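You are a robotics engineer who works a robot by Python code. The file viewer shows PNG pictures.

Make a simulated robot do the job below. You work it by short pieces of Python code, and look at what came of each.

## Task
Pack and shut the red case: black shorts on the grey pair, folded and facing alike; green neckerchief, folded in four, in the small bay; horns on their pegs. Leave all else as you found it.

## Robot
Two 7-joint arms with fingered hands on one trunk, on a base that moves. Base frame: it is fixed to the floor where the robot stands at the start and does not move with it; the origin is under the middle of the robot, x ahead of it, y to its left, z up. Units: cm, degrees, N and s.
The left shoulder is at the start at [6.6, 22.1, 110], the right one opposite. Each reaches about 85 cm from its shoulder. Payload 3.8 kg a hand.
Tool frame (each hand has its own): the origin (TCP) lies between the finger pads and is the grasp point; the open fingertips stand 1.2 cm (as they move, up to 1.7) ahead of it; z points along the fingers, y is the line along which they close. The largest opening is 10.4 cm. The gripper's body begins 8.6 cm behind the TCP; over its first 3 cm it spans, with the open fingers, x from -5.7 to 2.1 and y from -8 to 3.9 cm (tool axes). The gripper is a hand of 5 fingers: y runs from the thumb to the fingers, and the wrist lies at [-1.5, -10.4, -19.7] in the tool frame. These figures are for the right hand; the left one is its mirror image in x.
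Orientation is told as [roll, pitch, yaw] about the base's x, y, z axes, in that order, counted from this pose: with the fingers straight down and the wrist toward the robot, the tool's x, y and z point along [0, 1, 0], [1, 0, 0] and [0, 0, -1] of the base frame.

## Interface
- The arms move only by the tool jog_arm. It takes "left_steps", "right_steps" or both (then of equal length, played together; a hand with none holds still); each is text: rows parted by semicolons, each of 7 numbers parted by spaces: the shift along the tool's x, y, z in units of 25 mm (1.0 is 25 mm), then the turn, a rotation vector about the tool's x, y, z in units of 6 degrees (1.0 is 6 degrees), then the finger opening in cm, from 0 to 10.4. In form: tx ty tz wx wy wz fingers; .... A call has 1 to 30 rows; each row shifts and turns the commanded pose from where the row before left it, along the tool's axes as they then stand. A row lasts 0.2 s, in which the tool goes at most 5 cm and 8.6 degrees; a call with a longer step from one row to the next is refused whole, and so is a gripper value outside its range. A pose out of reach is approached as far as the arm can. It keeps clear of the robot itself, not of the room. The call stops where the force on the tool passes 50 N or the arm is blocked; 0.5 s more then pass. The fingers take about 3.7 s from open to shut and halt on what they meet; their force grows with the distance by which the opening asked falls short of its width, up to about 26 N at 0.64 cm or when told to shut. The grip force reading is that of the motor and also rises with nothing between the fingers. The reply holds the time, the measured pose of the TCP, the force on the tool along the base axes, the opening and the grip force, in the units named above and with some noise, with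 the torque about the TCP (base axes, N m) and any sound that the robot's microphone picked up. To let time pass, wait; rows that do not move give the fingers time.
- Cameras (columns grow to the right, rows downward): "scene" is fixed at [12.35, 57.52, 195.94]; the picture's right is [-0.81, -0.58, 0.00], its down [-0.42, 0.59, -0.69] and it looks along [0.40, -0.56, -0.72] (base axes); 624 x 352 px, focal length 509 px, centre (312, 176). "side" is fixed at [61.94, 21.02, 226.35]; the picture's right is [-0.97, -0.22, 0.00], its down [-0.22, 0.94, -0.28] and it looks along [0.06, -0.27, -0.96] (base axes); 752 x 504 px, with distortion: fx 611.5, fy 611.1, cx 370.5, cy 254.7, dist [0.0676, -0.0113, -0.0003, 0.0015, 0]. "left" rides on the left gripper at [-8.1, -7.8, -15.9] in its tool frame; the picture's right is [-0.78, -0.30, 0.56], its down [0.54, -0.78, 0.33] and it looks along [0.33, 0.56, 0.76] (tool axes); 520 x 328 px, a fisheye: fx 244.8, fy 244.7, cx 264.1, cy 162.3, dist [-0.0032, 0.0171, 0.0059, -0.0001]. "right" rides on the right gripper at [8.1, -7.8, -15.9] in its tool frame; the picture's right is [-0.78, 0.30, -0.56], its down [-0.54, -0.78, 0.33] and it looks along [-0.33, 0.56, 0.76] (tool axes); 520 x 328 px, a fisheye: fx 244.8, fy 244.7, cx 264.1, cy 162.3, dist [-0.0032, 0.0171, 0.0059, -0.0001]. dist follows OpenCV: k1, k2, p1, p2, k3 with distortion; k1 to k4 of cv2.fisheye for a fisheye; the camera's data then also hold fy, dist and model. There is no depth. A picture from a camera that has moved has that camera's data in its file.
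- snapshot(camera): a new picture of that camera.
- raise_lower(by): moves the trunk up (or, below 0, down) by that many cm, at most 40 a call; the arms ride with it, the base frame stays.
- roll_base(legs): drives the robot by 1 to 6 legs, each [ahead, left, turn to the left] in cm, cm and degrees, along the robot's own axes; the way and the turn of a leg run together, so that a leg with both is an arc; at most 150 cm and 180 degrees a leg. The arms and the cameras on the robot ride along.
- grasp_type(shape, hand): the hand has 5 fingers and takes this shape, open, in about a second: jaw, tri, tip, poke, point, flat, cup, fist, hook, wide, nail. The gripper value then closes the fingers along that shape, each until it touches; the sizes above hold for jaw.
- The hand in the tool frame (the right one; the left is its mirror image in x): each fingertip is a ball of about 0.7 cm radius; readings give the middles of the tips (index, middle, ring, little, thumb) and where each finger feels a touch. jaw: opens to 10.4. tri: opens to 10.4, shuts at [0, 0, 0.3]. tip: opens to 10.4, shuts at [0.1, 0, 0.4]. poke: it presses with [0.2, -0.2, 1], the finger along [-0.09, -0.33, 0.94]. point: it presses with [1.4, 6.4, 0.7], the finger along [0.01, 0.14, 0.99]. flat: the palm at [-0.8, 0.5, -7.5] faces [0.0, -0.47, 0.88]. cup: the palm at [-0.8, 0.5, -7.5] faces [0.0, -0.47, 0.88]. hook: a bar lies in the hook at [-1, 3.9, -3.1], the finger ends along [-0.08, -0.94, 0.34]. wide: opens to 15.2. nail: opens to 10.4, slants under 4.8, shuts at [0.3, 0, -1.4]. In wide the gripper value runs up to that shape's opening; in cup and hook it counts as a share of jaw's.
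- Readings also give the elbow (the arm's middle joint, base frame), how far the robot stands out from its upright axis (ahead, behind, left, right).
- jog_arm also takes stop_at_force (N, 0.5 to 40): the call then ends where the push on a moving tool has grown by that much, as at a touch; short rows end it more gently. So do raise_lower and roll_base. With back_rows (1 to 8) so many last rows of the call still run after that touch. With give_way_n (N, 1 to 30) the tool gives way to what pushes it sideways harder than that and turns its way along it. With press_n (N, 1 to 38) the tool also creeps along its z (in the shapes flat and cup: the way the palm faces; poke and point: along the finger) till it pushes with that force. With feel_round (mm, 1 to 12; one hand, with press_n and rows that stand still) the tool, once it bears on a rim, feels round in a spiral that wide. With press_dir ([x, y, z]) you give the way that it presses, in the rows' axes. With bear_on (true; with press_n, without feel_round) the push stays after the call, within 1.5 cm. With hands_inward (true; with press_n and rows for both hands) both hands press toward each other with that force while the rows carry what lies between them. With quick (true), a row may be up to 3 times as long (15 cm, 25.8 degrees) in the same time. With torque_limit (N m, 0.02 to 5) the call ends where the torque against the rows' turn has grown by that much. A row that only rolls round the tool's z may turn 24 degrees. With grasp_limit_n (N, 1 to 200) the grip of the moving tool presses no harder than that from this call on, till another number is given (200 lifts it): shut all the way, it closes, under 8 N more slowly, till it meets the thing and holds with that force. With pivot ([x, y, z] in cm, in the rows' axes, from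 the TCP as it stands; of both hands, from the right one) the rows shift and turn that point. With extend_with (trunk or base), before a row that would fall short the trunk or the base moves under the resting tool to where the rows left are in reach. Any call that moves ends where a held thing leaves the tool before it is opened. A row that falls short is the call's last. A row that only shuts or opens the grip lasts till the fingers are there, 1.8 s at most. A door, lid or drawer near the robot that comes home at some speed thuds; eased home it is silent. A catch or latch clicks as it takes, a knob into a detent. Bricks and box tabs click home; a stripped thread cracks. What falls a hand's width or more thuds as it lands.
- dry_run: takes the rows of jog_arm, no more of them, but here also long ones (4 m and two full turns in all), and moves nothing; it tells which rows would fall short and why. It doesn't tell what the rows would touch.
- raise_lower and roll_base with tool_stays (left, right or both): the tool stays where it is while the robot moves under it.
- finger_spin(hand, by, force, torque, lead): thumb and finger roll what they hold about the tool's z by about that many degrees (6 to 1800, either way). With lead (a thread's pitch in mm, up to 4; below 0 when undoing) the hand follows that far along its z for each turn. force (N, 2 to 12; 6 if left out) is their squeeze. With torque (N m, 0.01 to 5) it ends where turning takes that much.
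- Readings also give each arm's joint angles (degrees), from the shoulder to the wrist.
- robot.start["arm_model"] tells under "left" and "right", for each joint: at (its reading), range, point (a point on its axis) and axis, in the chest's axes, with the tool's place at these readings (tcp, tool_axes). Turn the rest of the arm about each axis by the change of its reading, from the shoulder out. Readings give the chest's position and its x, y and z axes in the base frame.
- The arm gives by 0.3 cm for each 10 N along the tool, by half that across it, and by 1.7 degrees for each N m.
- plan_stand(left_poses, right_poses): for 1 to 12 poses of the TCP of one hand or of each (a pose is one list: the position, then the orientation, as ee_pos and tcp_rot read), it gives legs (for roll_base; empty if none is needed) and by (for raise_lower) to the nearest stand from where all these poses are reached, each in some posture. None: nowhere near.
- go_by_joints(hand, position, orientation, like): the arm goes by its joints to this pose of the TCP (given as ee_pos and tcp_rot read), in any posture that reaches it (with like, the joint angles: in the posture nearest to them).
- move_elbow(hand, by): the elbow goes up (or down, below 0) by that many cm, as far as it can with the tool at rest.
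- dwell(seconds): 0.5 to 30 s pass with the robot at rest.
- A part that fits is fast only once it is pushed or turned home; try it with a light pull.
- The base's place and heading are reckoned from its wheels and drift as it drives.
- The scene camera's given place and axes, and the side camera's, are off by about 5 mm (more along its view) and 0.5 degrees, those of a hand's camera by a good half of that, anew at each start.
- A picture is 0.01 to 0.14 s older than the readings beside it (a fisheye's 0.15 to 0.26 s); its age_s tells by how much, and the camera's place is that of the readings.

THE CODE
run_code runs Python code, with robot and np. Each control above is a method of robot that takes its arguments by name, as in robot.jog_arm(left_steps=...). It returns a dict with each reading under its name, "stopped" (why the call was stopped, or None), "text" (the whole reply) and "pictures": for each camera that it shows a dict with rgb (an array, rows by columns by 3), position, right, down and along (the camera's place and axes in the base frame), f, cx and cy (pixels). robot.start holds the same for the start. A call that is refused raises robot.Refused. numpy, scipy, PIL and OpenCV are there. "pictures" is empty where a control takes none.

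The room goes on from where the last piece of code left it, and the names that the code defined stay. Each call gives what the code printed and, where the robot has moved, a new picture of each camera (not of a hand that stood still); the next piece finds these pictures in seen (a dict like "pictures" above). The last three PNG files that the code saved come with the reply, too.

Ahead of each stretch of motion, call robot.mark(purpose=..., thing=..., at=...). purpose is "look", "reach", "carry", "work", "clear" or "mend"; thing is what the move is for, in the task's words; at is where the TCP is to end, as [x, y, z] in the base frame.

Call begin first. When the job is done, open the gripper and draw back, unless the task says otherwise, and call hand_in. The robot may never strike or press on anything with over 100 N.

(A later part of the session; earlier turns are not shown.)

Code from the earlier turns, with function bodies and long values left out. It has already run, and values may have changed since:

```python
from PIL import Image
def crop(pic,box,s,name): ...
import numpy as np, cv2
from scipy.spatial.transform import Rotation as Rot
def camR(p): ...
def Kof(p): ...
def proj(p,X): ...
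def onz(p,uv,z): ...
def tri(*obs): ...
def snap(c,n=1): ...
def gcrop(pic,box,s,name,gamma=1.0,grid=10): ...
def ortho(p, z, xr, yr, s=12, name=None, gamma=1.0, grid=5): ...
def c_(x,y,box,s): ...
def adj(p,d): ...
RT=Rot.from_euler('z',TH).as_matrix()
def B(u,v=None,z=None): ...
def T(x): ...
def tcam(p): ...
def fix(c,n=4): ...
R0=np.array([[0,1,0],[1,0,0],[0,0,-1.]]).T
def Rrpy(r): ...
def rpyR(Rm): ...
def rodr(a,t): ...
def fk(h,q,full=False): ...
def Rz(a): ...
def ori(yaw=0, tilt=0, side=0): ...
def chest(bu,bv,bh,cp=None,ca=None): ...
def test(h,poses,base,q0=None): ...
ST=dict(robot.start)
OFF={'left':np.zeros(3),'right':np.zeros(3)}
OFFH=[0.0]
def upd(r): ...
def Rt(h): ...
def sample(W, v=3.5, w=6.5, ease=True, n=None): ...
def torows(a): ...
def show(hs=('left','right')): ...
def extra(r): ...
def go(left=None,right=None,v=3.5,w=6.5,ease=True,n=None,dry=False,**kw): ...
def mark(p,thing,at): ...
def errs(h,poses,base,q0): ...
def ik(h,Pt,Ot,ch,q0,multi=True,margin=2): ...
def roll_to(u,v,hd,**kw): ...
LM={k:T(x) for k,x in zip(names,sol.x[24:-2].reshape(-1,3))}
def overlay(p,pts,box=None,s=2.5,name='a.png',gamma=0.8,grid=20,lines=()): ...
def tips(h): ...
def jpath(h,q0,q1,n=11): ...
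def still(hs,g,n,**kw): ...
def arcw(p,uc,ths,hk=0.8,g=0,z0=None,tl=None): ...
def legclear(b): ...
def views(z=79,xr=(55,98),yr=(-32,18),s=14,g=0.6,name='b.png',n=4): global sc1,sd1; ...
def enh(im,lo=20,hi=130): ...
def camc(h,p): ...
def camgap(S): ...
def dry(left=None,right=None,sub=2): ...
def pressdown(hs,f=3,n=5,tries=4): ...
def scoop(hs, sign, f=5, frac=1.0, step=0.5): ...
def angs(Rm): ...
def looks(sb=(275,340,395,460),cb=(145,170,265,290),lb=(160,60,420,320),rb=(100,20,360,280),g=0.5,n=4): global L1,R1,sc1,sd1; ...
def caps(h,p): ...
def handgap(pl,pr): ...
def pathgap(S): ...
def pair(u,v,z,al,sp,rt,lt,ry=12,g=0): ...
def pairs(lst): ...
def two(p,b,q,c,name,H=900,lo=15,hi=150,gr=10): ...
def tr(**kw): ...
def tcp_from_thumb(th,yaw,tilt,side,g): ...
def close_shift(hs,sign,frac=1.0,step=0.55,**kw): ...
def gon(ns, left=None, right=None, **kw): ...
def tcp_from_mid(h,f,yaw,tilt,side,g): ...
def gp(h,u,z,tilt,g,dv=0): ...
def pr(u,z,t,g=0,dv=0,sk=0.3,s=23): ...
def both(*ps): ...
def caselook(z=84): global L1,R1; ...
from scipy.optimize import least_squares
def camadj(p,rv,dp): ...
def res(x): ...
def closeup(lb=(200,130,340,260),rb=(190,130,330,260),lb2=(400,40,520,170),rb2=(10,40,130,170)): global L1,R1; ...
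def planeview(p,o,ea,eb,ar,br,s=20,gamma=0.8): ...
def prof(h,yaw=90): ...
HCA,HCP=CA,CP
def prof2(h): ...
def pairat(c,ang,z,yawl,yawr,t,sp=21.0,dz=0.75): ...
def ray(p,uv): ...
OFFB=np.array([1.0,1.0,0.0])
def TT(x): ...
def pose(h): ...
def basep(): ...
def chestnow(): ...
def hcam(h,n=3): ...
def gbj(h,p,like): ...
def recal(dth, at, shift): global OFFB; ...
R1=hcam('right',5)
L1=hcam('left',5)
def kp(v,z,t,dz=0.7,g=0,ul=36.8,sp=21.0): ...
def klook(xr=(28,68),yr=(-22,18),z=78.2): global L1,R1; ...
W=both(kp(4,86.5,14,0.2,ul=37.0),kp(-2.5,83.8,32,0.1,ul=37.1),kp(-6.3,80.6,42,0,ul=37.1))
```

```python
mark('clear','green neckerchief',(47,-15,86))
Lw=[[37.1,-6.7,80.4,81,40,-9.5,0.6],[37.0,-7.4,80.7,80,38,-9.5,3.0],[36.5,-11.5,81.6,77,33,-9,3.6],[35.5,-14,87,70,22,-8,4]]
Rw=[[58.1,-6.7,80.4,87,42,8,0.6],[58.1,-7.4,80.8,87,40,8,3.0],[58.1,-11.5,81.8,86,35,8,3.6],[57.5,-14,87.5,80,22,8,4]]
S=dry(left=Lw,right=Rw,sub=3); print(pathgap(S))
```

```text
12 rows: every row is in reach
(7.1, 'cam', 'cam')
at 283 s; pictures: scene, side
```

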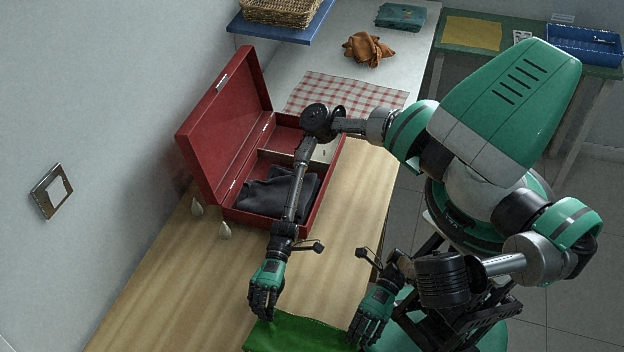

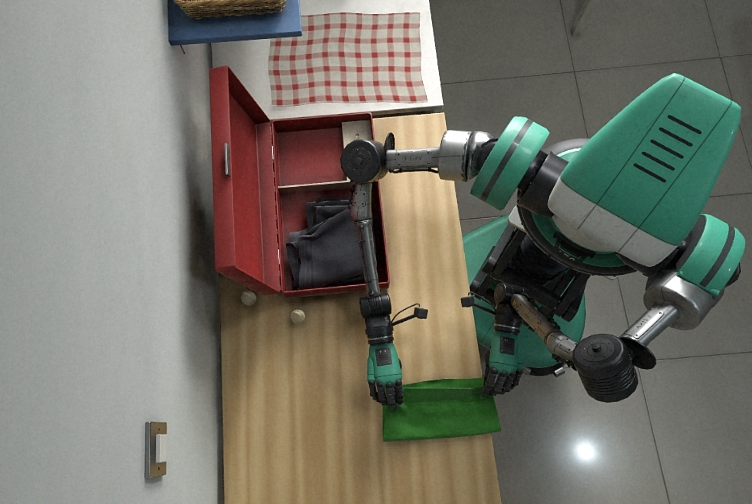

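```python
r=gon([2,5,4,4],left=Lw,right=Rw)
klook()
```

```text
| left joints allow a turn about the tool's z of: [30.0, -20.0]
   | right joints allow a turn about the tool's z of: [140.0, 0.0]
t 292.2 stopped None base [ 11.9 -42.2  52.1]
  left [35.56, -14.08, 86.97, 69.9, 22.0, -7.8] w 3.87 gf 0.0 F [0.3, 0.4, 0.6] q [116.0, 4.0, -114.0, 134.0, 47.0, -110.0, 150.0]
  right [57.51, -13.95, 87.46, 79.9, 22.2, 8.1] w 3.78 gf 0.1 F [0.1, -0.0, 0.6] q [44.0, 81.0, -44.0, 127.0, 62.0, -27.0, 26.0]
at 292 s; pictures: scene, right, left, side, b.png, a.png
```

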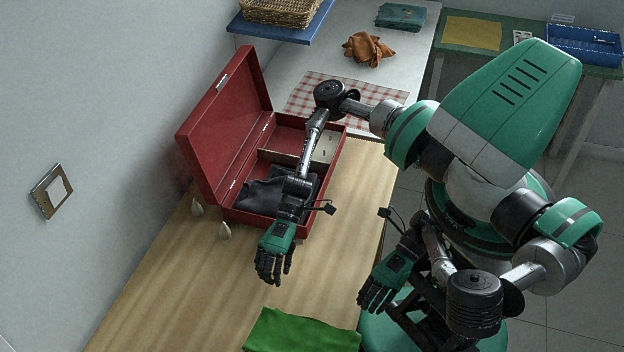

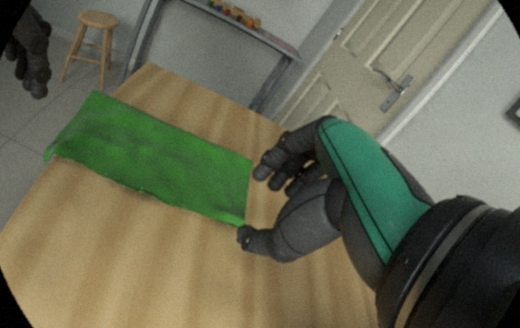

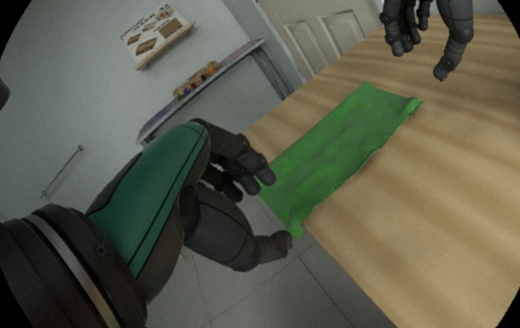

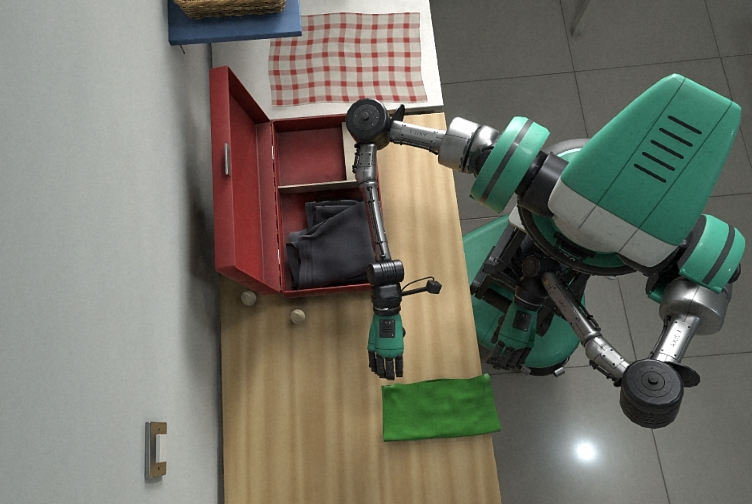

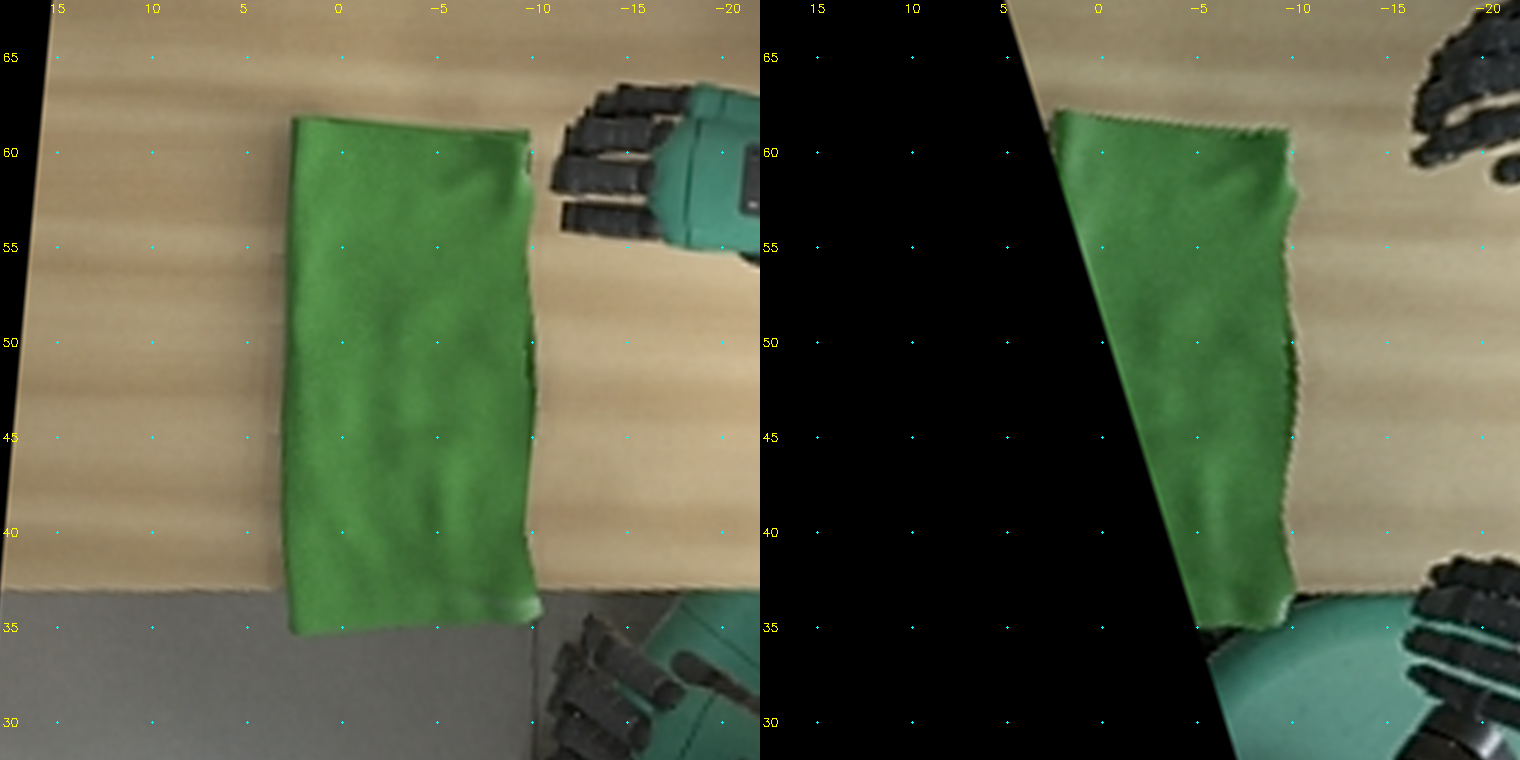

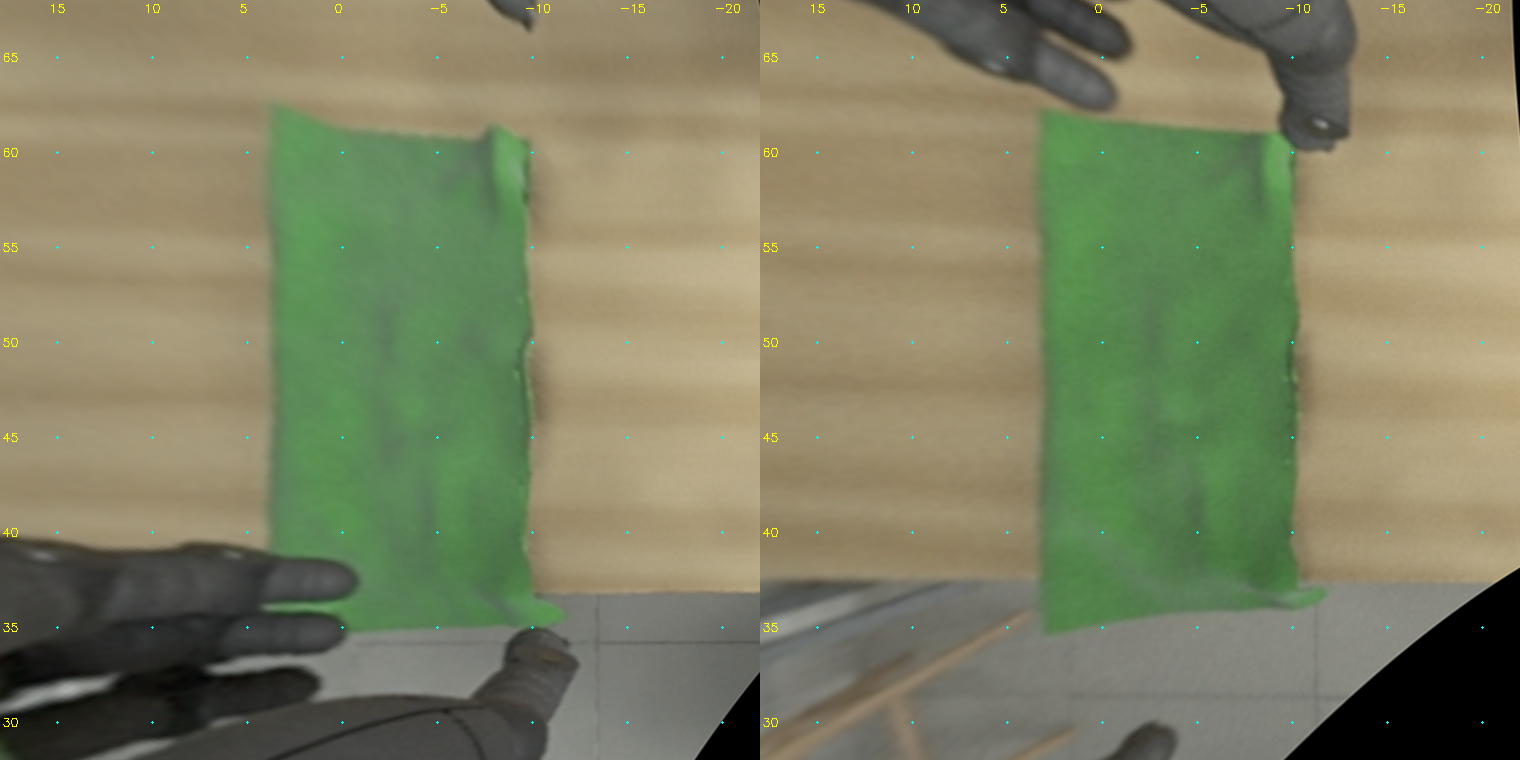

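```python
def capsF(h,p):
    s=1 if h=='right' else -1; Rm=ori(*p[3:6]); g=(p[6] if len(p)>6 else 0)/2
    C_=[('cam',(8.5,-8.5,-16.9),(8.5,-8.5,-16.9),2.0),('knu',(0.3,2.5,-7.5),(-4,2.5,-7.5),1.7),('palm',(-1.5,0.5,-8),(-1.5,-4,-12.5),3.8),('flg',(-1.5,-5,-13.5),(-1.5,-7,-16),3.6),('wr',(-1.5,-10.4,-19.7),(-1.5,-10.4,-19.7),5.2),
        ('idx',(0.6,0.7+g,0.4),(0.9,3+g*.5,-5),0.8),('mid',(-1.1,0.7+g,0.4),(-1.0,3+g*.5,-5),0.8),('rng',(-2.8,0.7+g,0),(-2.8,3+g*.5,-5),0.8),('lit',(-4.3,0.7+g,-1.2),(-4.6,3+g*.5,-5.5),0.75),('th',(0,-0.8-g,0.3),(0,-2.7-g*.6,-4.2),0.95),('thb',(0,-2.7-g*.6,-4.2),(0,-3.2,-8.5),1.4)]
    return [(n,np.array(p[:3])+np.linspace(np.array(a)*[s,1,1],np.array(b)*[s,1,1],8)@Rm.T,r) for n,a,b,r in C_]
def bx(u0,u1,v0,v1,z0,z1): return (np.array([(u0+u1)/2,(v0+v1)/2,(z0+z1)/2]),np.eye(3),np.abs([u1-u0,v1-v0,z1-z0])/2)
def lidbox(a0,a1,v0,v1,d0,d1,ang=103):
    # a: along the lid from the hinge, d: depth out of the rim plane
    t=np.radians(ang); ea=np.array([-np.cos(t),0,np.sin(t)]); ed=np.array([np.sin(t),0,np.cos(t)]); ev=np.array([0,1.,0])
    return (np.array([82.7,0,84.1])+ea*(a0+a1)/2+ed*(d0+d1)/2+ev*(v0+v1)/2,np.array([ea,ev,ed]).T,np.abs([a1-a0,v1-v0,d1-d0])/2)
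OBS={'front':bx(57,57.7,-33.4,-78.5,78,84.1),'back':bx(82,82.7,-33.4,-78.5,78,84.1),'lw':bx(57,82.7,-33.4,-34.2,78,84.1),'rw':bx(57,82.7,-77.8,-78.5,78,84.1),'div':bx(57.7,82,-60.3,-61.2,78,83.1),
 'shelf':bx(57.7,65,-61,-78,78,80.9),'floor':bx(57,82.7,-33.4,-78.5,77,78.6),'pegL':bx(60.8,61.6,-65.6,-66.4,80,82.9),'pegR':bx(60.8,61.6,-73.1,-73.9,80,82.9),
 'lidR':lidbox(0,25.8,-77.8,-78.5,0,4.6),'lidL':lidbox(0,25.8,-33.4,-34.2,0,4.6),'lidT':lidbox(0,25.8,-33.4,-78.5,4,4.6),'lidF':lidbox(25.1,25.8,-33.4,-78.5,0,4.6),
 'blue':bx(71,99,-84.5,-130,106,112),'table':bx(37,98.5,21.5,-80.4,75.3,77.8),'wall':bx(99.5,110,50,-150,0,200)}
def obsgap(h,p,skip=()):
    best=(99,)
    for n,A,r in capsF(h,p):
        for k,(c,Rm,hs) in OBS.items():
            if k in skip: continue
            d=np.linalg.norm(np.maximum(np.abs((A-c)@Rm)-hs,0),axis=1).min()-r
            if d<best[0]: best=(round(float(d),1),n,k)
    return best
for sp,yw,t in [(8.5,28,30),(7.6,35,30),(7.6,28,30),(7.6,35,38),(8,35,30),(7.6,22,30)]:
    print(sp,yw,t,'hands',handgap(np.array([70,sp/2,82,-yw,t,0,0]),np.array([70,-sp/2,82,yw,t,0,0])))
    for u,z,g in [(79.5,91,0),(69.7,81.8,0),(69,82.3,3),(65,84.5,3.5)]:
        print('     ',u,z,obsgap('left',[u,-69.2+sp/2,z,-yw,t,0,g]),obsgap('right',[u,-69.2-sp/2,z,yw,t,0,g]))
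sd1=fix('side',3); sc1=fix('scene',3)
two(sd1,(150,0,330,90),sc1,(210,0,390,90),'a.png',H=480,lo=10,hi=200,gr=10)
```

```text
8.5 28 30 hands (4.3, 'cam', 'cam')
      79.5 91 (6.0, 'th', 'back') (2.3, 'lit', 'lidR')
      69.7 81.8 (-0.7, 'lit', 'div') (-0.2, 'lit', 'rw')
      69 82.3 (0.3, 'thb', 'div') (0.5, 'thb', 'rw')
      65 84.5 (1.1, 'th', 'shelf') (0.5, 'th', 'pegR')
7.6 35 30 hands (3.9, 'idx', 'idx')
      79.5 91 (5.8, 'lit', 'lidT') (1.6, 'wr', 'blue')
      69.7 81.8 (-0.1, 'lit', 'div') (0.5, 'lit', 'rw')
      69 82.3 (0.2, 'thb', 'div') (0.4, 'thb', 'rw')
      65 84.5 (1.1, 'th', 'shelf') (0.6, 'th', 'pegR')
7.6 28 30 hands (3.4, 'cam', 'cam')
      79.5 91 (6.0, 'th', 'back') (2.4, 'lit', 'lidR')
      69.7 81.8 (-0.3, 'lit', 'div') (0.2, 'lit', 'rw')
      69 82.3 (0.6, 'thb', 'div') (0.8, 'th', 'shelf')
      65 84.5 (0.9, 'th', 'pegL') (0.4, 'th', 'pegR')
7.6 35 38 hands (3.9, 'idx', 'idx')
      79.5 91 (5.9, 'th', 'back') (2.2, 'lit', 'lidR')
      69.7 81.8 (-0.2, 'lit', 'div') (0.1, 'thb', 'rw')
      69 82.3 (-0.3, 'thb', 'div') (-0.1, 'thb', 'rw')
      65 84.5 (0.8, 'th', 'shelf') (0.5, 'th', 'pegR')
8 35 30 hands (4.3, 'idx', 'idx')
      79.5 91 (5.8, 'lit', 'lidT') (1.6, 'wr', 'blue')
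      69.7 81.8 (-0.3, 'lit', 'div') (0.3, 'lit', 'rw')
      69 82.3 (0.0, 'thb', 'div') (0.2, 'thb', 'rw')
      65 84.5 (1.1, 'th', 'shelf') (0.7, 'th', 'pegR')
7.6 22 30 hands (-0.3, 'cam', 'cam')
      79.5 91 (6.0, 'th', 'back') (2.8, 'lit', 'lidR')
      69.7 81.8 (-0.5, 'lit', 'div') (0.0, 'lit', 'rw')
      69 82.3 (0.7, 'th', 'shelf') (0.6, 'lit', 'rw')
      65 84.5 (0.7, 'th', 'pegL') (0.2, 'th', 'pegR')
at 292 s; pictures: a.png
```

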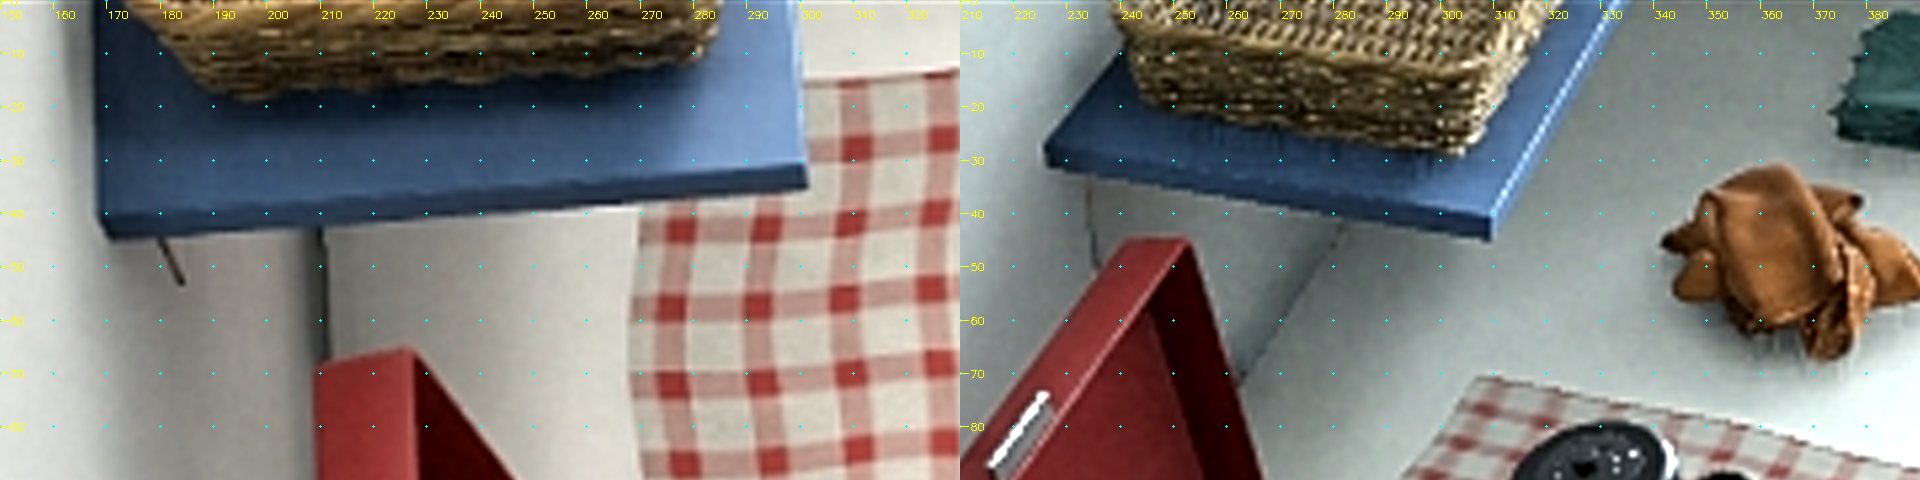

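```python
print(tr(sd=(301,30.5),sc=(310,41)),tr(sd=(301.3,35),sc=(309.5,45.3)))
mark('reach','green neckerchief',(34,-3.5,80))
r=roll_to(-13,-3.5,0)
Lw=[[27,1,85,-8,26,-5,4.5],tcp_from_thumb((31.0,1.6,77),-32,34,0,4.5)]
Rw=[[36,-15,85.5,30,26,4,4.5],tcp_from_thumb((31.0,-8.6,77),32,34,0,4.5)]
S=dry(left=Lw,right=Rw,sub=4); print(pathgap(S))
R1=hcam('right',5); L1=hcam('left',5); sd1=fix('side',5); sc1=fix('scene',5)
ed=[(np.array([37,21.5,77.8]),np.array([37,-60,77.8])),(np.array([37,21.5,77.8]),np.array([98.5,21.5,77.8]))]
pts=list(tips('left'))+list(tips('right'))+[LM['horn1 tip'],LM['case bottom near left'],LM['case rim near left'],np.array([61.8,2.6,78.5]),np.array([61.1,-9.8,78]),np.array([34.7,2.6,78.2])]
a=overlay(L1,pts,(160,0,520,328),2.6,None,0.7,20,ed); b=overlay(R1,pts,(0,0,360,328),2.6,None,0.7,20,ed); Image.fromarray(np.hstack([a,b])).save('a.png')
a=overlay(sd1,pts,(430,270,620,450),4,None,0.7,10,ed); b=overlay(sc1,pts,(270,172,460,352),4,None,0.7,10,ed); Image.fromarray(np.hstack([a,b])).save('b.png')
```

```text
(array([ 71.94, -85.79, 109.46]), [0.06, 0.06]) (array([ 72.07, -85.76, 107.92]), [0.03, 0.03])
t 295.4 stopped None base [-13.6  -2.9   0.3]
  left [23.15, -4.05, 86.97, 18.0, 22.1, -7.8] w 3.87 gf 0.0 F [0.4, -0.3, 0.5] q [116.0, 4.0, -115.0, 134.0, 47.0, -110.0, 150.0]
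  right [37.31, -21.39, 87.41, 28.0, 22.3, 8.2] w 3.78 gf 0.1 F [0.3, -0.2, 0.3] q [43.0, 81.0, -44.0, 127.0, 62.0, -27.0, 26.0]
8 rows: left hand would fall short: row 3 (row 3: joint 4 at its end (1 is at the shoulder); short by 1.2 cm and 5.0 degrees; another posture of the arm reaches the last pose; with extend_with the robot looks for a place from which the rows are in reach)
(2.0, 'idx', 'idx')
at 295 s; pictures: scene, right, left, side, a.png, b.png
```

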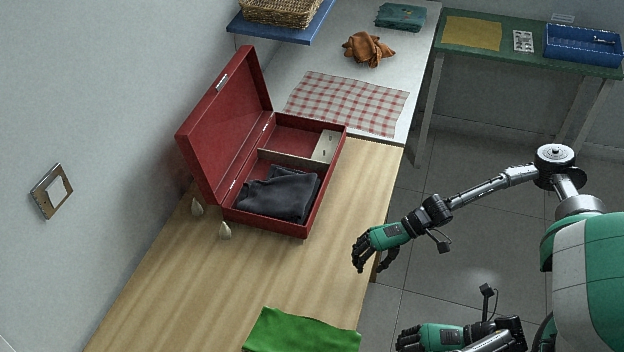

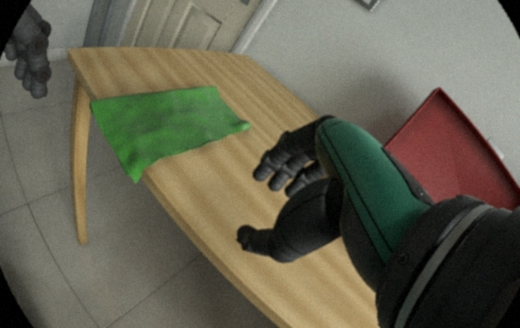

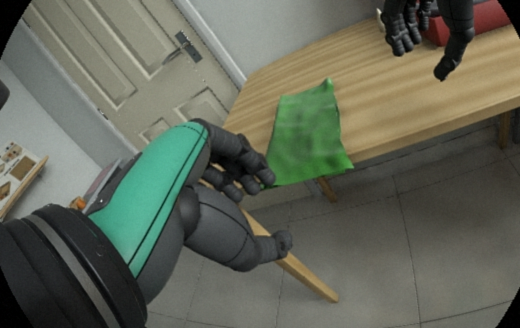

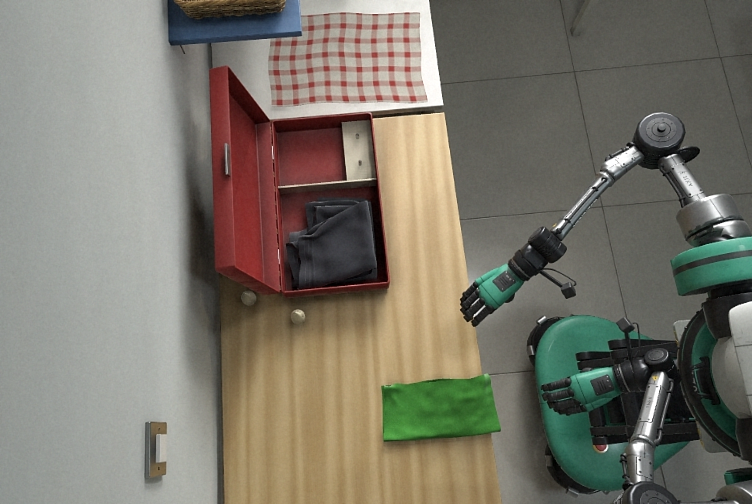

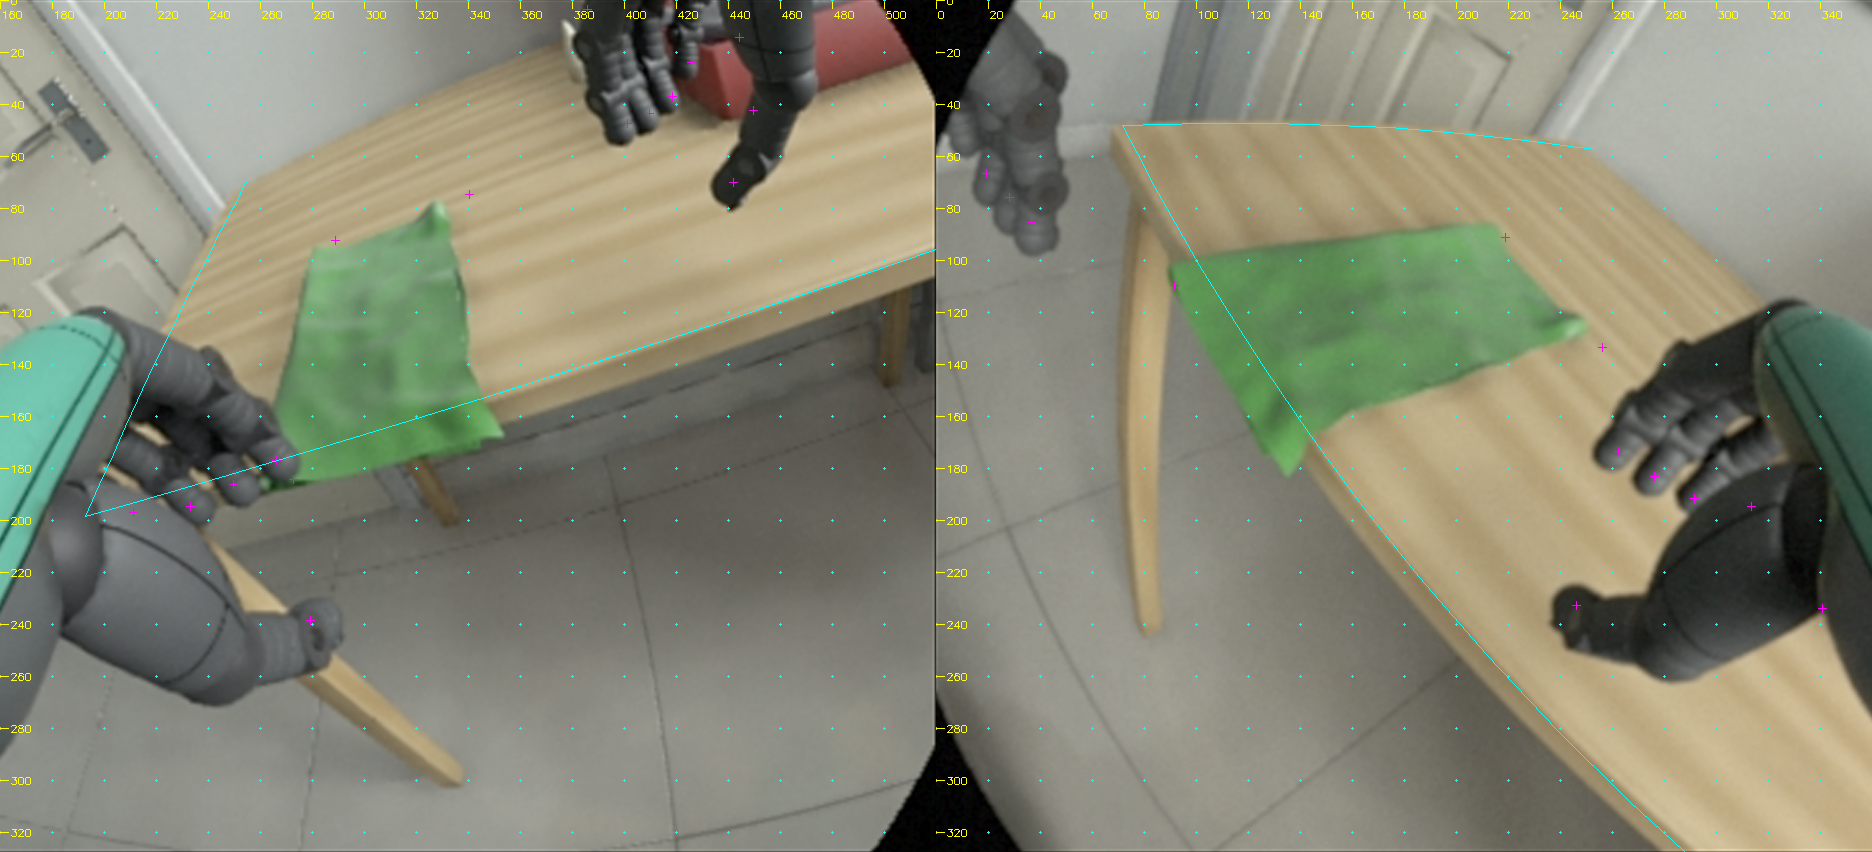

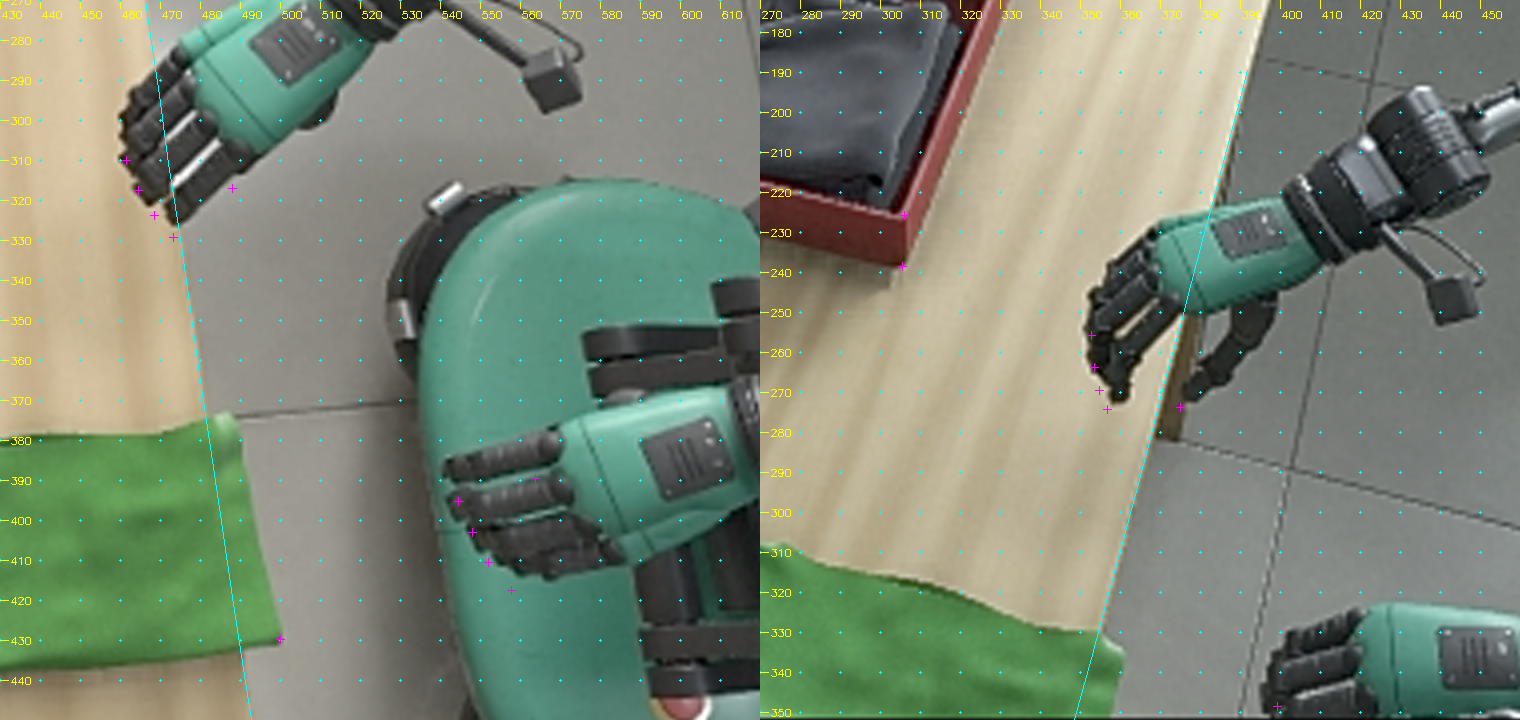

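```python
def fitcal(oL=(),oR=(),fx=(),apply=True,wz=0.25,wd=0.25,wth=3.0):
    # oL,oR: (X,uv) landmarks in the hand cameras; fx: (cam,hand,tip index,uv) fingertips in fixed cameras
    at=(pose('left')[:3]+pose('right')[:3])/2*[1,1,0]; tp={h:tips(h)+0.24*Rt(h)[:,2] for h in ('left','right')}
    def mv(x,h,X): return Rz(x[0])@(X-at)+at+[x[1],x[2],0]+(x[3:6] if h=='left' else x[6:9])
    def cm(x,h,p):
        q=dict(p); q['position']=mv(x,h,p['position'])
        for k in ('right','down','along'): q[k]=Rz(x[0])@p[k]
        return q
    def f(x):
        e=[]
        for h,p,ob in (('left',L1,oL),('right',R1,oR)):
            c=cm(x,h,p)
            for X,uv in ob: e+=list((proj(c,LM[X] if isinstance(X,str) else np.array(X,float))-uv)/1.2)
        for c,h,i,uv in fx: e+=list((proj(c,mv(x,h,tp[h][i]))-uv)/1.0)
        return np.r_[e,x[3:5]/wd,x[5]/wz,x[6:8]/wd,x[8]/wz,x[0]/wth]
    s=least_squares(f,np.zeros(9)); print('dth,du,dv',s.x[:3].round(2),'left',s.x[3:6].round(2),'right',s.x[6:9].round(2)); print('res',s.fun[:-7].round(1))
    if apply:
        recal(s.x[0],at,s.x[1:3]); OFF['left']=OFF['left']+s.x[3:6]*[1,1,0]; OFF['right']=OFF['right']+s.x[6:9]*[1,1,0]
    return s.x
OBS['blue']=bx(71.9,99,-85.7,-130,107.9,109.6)
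x=fitcal(oL=[((61.8,2.6,78.6),(280.5,95)),((61.1,-9.8,78.3),(332,80)),('case bottom near left',(442,46)),((34.7,2.6,78.3),(262,188))],
       oR=[((61.8,2.6,78.6),(213,86)),((61.1,-9.8,78.3),(250,127)),((34.7,2.6,78.3),(89.5,104)),((37,21.3,77.8),(67.5,48))],
       fx=[(sd1,'right',0,(474,323)),(sc1,'right',0,(359.5,270)),(sc1,'right',4,(378,270)),(sd1,'left',0,(543.5,387))])
R1=hcam('right',5); L1=hcam('left',5); show()
for X in [tr(L=(353,167.5),R=(135,183)),tr(L=(262,188),R=(89.5,104)),tr(L=(345,172),R=(126,168))]: print(X)
for p,uvs in ((L1,[(400,137),(500,103)]),(R1,[(160,197),(240,287)])):
    print([onz(p,uv,77.8).round(1).tolist() for uv in uvs])
```

```text
dth,du,dv [-0.76 -0.2  -1.56] left [ 0.07 -0.14  0.18] right [-0.07  0.14  0.25]
res [ 0.7  1.4 -0.4 -1.7 -1.5 -0.2  0.6 -0.1  0.4  0.6  0.5 -0.1 -1.   0.1
  1.1 -1.3 -0.3 -0.3 -0.  -0.2 -0.3 -0.3 -0.7  0.8]
t 295.4 stopped None base [-13.6  -3.9  -0.5]
  left [23.14, -5.67, 86.97, 17.24, 22.1, -7.8] w 3.87 gf 0.0 F [0.4, -0.3, 0.5] q [116.0, 4.0, -115.0, 134.0, 47.0, -110.0, 150.0]
  right [36.92, -22.9, 87.41, 27.24, 22.3, 8.2] w 3.78 gf 0.1 F [0.3, -0.2, 0.3] q [43.0, 81.0, -44.0, 127.0, 62.0, -27.0, 26.0]
(array([ 35.59, -10.6 ,  76.  ]), [0.11, 0.11])
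(array([35.1 ,  3.04, 77.71]), [0.04, 0.04])
(array([34.71, -9.32, 77.08]), [0.38, 0.38])
[[36.6, -17.8, 77.8], [36.6, -32.9, 77.8]]
[[36.1, -14.6, 77.8], [36.1, -27.7, 77.8]]
at 295 s; pictures: none, as the robot has not moved
```

```python
vc=-3.5
def tp2(u,dv,z,yaw,t,g): return tcp_from_thumb((u,vc+dv,z),-yaw,t,0,g),tcp_from_thumb((u,vc-dv,z),yaw,t,0,g)
pre=tp2(31.3,6.8,76.2,31,44,4.3)
Lw=[[29,-0.5,84.5,2,30,-5,4.2],pre[0]]; Rw=[[35,-15.5,85,29,30,4,4.2],pre[1]]
rest=[tp2(35.5,4.8,74.5,31,50,4.4),tp2(35.8,4.5,77.2,31,37,1.6),tp2(35.9,4.3,78.0,31,33,0)]
S=dry(left=Lw+[p[0] for p in rest],right=Rw+[p[1] for p in rest],sub=4); print(pathgap(S)); print(np.round(rest,1))
```

```text
20 rows: every row is in reach
(2.8, 'idx', 'idx')
[[[ 37.    0.4  76.9 -31.   50.    0.    4.4]
  [ 37.   -7.4  76.9  31.   50.    0.    4.4]]

 [[ 36.8   0.4  78.4 -31.   37.    0.    1.6]
  [ 36.8  -7.4  78.4  31.   37.    0.    1.6]]

 [[ 36.3   0.5  78.6 -31.   33.    0.    0. ]
  [ 36.3  -7.5  78.6  31.   33.    0.    0. ]]]
at 295 s; pictures: scene, side
```

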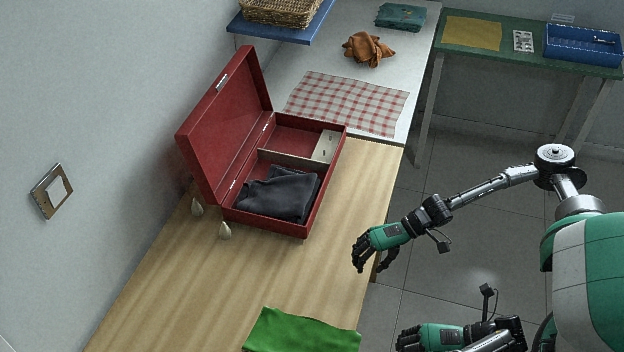

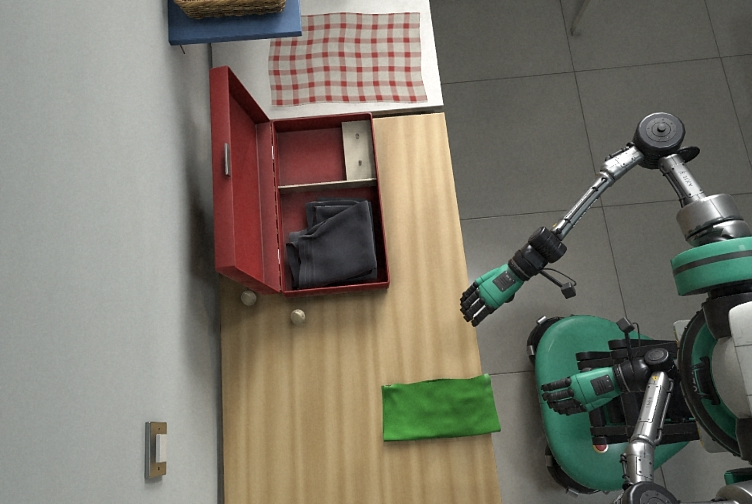

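```python
r=go(left=Lw,right=Rw,v=2.8,w=6.5)
R1=hcam('right',5); L1=hcam('left',5)
edge=[(np.array([37,15,77.8]),np.array([37,-25,77.8]))]
a=overlay(L1,list(tips('right')),(200,60,460,290),3.5,None,0.7,20,edge); b=overlay(R1,list(tips('left')),(60,60,320,290),3.5,None,0.7,20,edge)
Image.fromarray(np.hstack([a,b])).save('a.png')
```

```text
| left joints allow a turn about the tool's z of: [90.0, -140.0]
   | right joints allow a turn about the tool's z of: [60.0, -290.0]
t 298.4 stopped None base [-13.6  -3.8  -0.5]
  left [32.92, 2.48, 78.39, -30.76, 44.0, -0.0] w 4.23 gf 0.1 F [0.2, 0.2, 0.8] q [105.0, 44.0, -146.0, 126.0, -47.0, -66.0, 133.0]
  right [33.02, -9.23, 78.55, 31.04, 43.8, 0.0] w 4.14 gf 0.0 F [0.2, 0.0, 0.4] q [5.0, 44.0, -35.0, 126.0, -26.0, -20.0, 57.0]
at 298 s; pictures: scene, right, left, side, a.png
```

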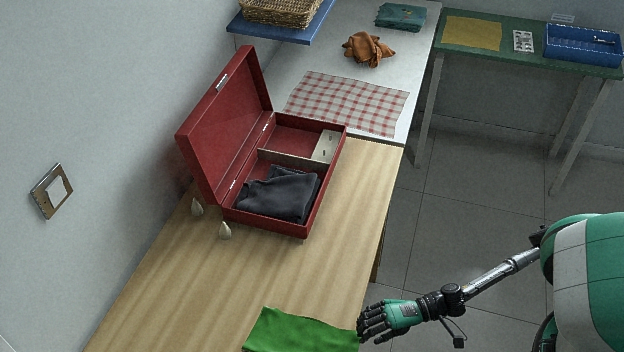

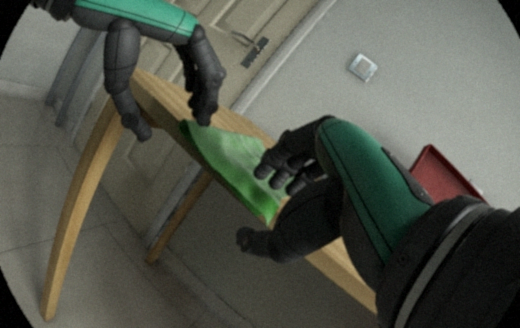

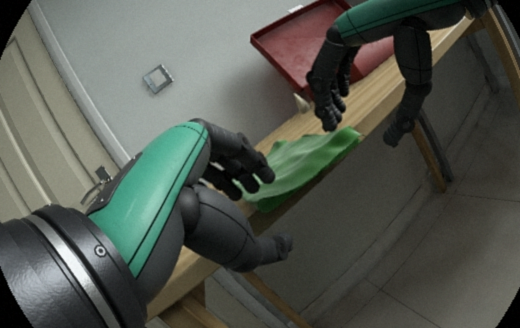

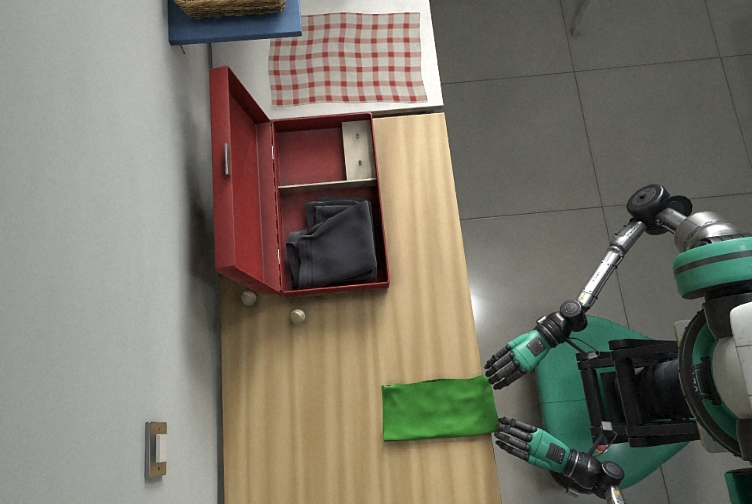

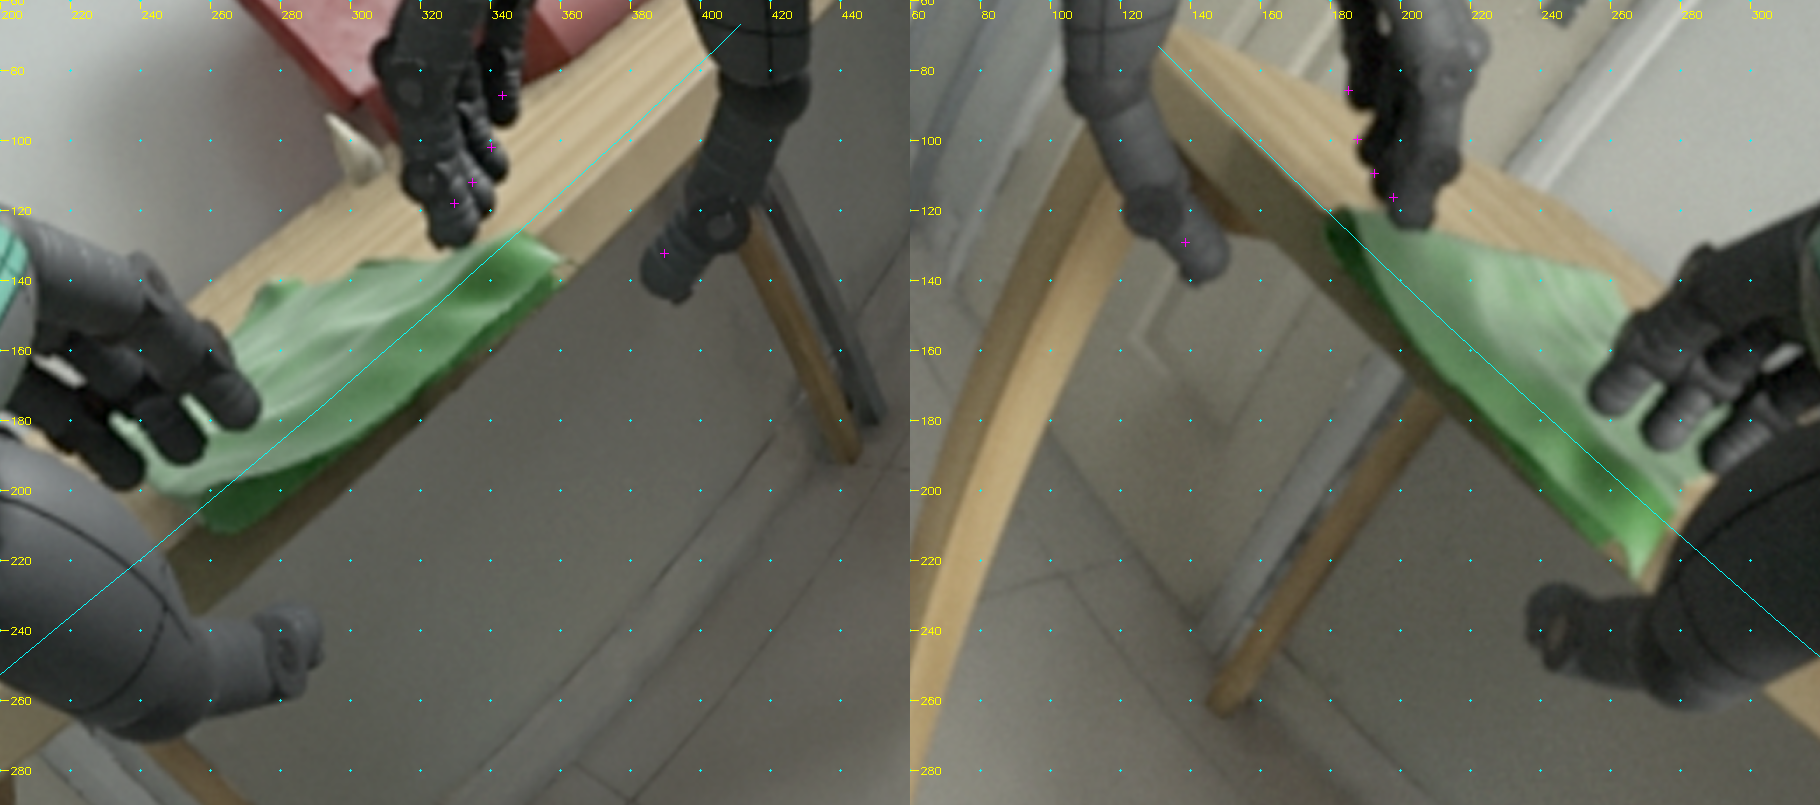

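```python
print(tr(L=(358,142),R=(261,216)),tr(L=(365,135),R=(267,226)),tr(L=(258,210),R=(179,126)),tr(L=(243,199),R=(183,120)))
def onu(p,uv,u):
    d=ray(p,uv); o=p['position']; return (o+d*(u-o[0])/d[0]).round(1)
for u in (35.2,35.8):
    print(u,[onu(L1,uv,u).tolist() for uv in [(268,211),(290,198),(320,173),(345,153)]],[onu(R1,uv,u).tolist() for uv in [(190,144),(215,172),(245,201)]])
print('table top/bottom edge',[onu(L1,uv,37).tolist() for uv in [(247,217),(256,236),(380,108),(385,117)]],[onu(R1,uv,37).tolist() for uv in [(160,105),(163,126),(318,245),(315,270)]])
```

```text
(array([36.63, -9.82, 76.11]), [0.27, 0.27]) (array([ 36.29, -10.92,  76.07]), [0.1, 0.1]) (array([36.37,  3.02, 77.56]), [0.04, 0.04]) (array([36.96,  3.38, 78.68]), [0.51, 0.51])
35.2 [[35.2, 2.4, 77.3], [35.2, 0.1, 76.9], [35.2, -3.6, 76.7], [35.2, -7.0, 76.5]] [[35.2, -0.0, 77.3], [35.2, -3.9, 77.0], [35.2, -7.9, 77.0]]
35.8 [[35.8, 2.4, 77.1], [35.8, 0.0, 76.6], [35.8, -3.8, 76.5], [35.8, -7.3, 76.3]] [[35.8, 0.3, 77.1], [35.8, -3.7, 76.8], [35.8, -7.8, 76.7]]
table top/bottom edge [[37.0, 4.2, 77.6], [37.0, 4.8, 75.5], [37.0, -15.5, 76.8], [37.0, -15.4, 75.5]] [[37.0, 7.4, 77.5], [37.0, 5.3, 75.9], [37.0, -15.9, 77.9], [37.0, -17.5, 75.7]]
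at 298 s; pictures: none, as the robot has not moved
```

```python
mark('reach','green neckerchief',(36.5,-3.5,78.4))
W=both(tp2(33.6,5.9,74.9,31,49,4.4),tp2(35.9,4.7,74.7,31,50,4.4),tp2(36.0,4.6,76.0,31,45,3.3),tp2(35.9,4.5,77.1,31,39,2.2))
r=gon([3,3,4,4],**W)
print(tips('left').round(1),tips('right').round(1))
closeup(lb=(200,150,320,250),rb=(200,150,320,250),lb2=(290,90,400,190),rb2=(130,90,240,190))
```

```text
| left joints allow a turn about the tool's z of: [50.0, -140.0]
   | right joints allow a turn about the tool's z of: [80.0, -300.0]
t 302.4 stopped None base [-13.6  -3.8  -0.5]
  left [37.0, 0.29, 78.51, -30.96, 38.9, -0.1] w 2.22 gf 0.1 F [0.3, 0.1, 0.9] q [94.0, 49.0, -125.0, 121.0, -36.0, -50.0, 119.0]
  right [37.01, -7.31, 78.45, 31.24, 39.5, -0.2] w 1.35 gf 0.9 F [0.2, 0.3, 0.2] q [23.0, 44.0, -46.0, 121.0, -14.0, -28.0, 54.0]
[[38.1 -1.1 79.3]
 [39.1  0.4 79.3]
 [39.7  1.9 79.6]
 [39.9  3.5 80.7]
 [35.9  1.  77. ]] [[ 37.8  -6.2  78.9]
 [ 38.6  -7.6  79.1]
 [ 39.   -9.2  79. ]
 [ 39.2 -10.9  80. ]
 [ 36.2  -7.8  77.5]]
at 302 s; pictures: scene, right, left, side, a.png, b.png
```

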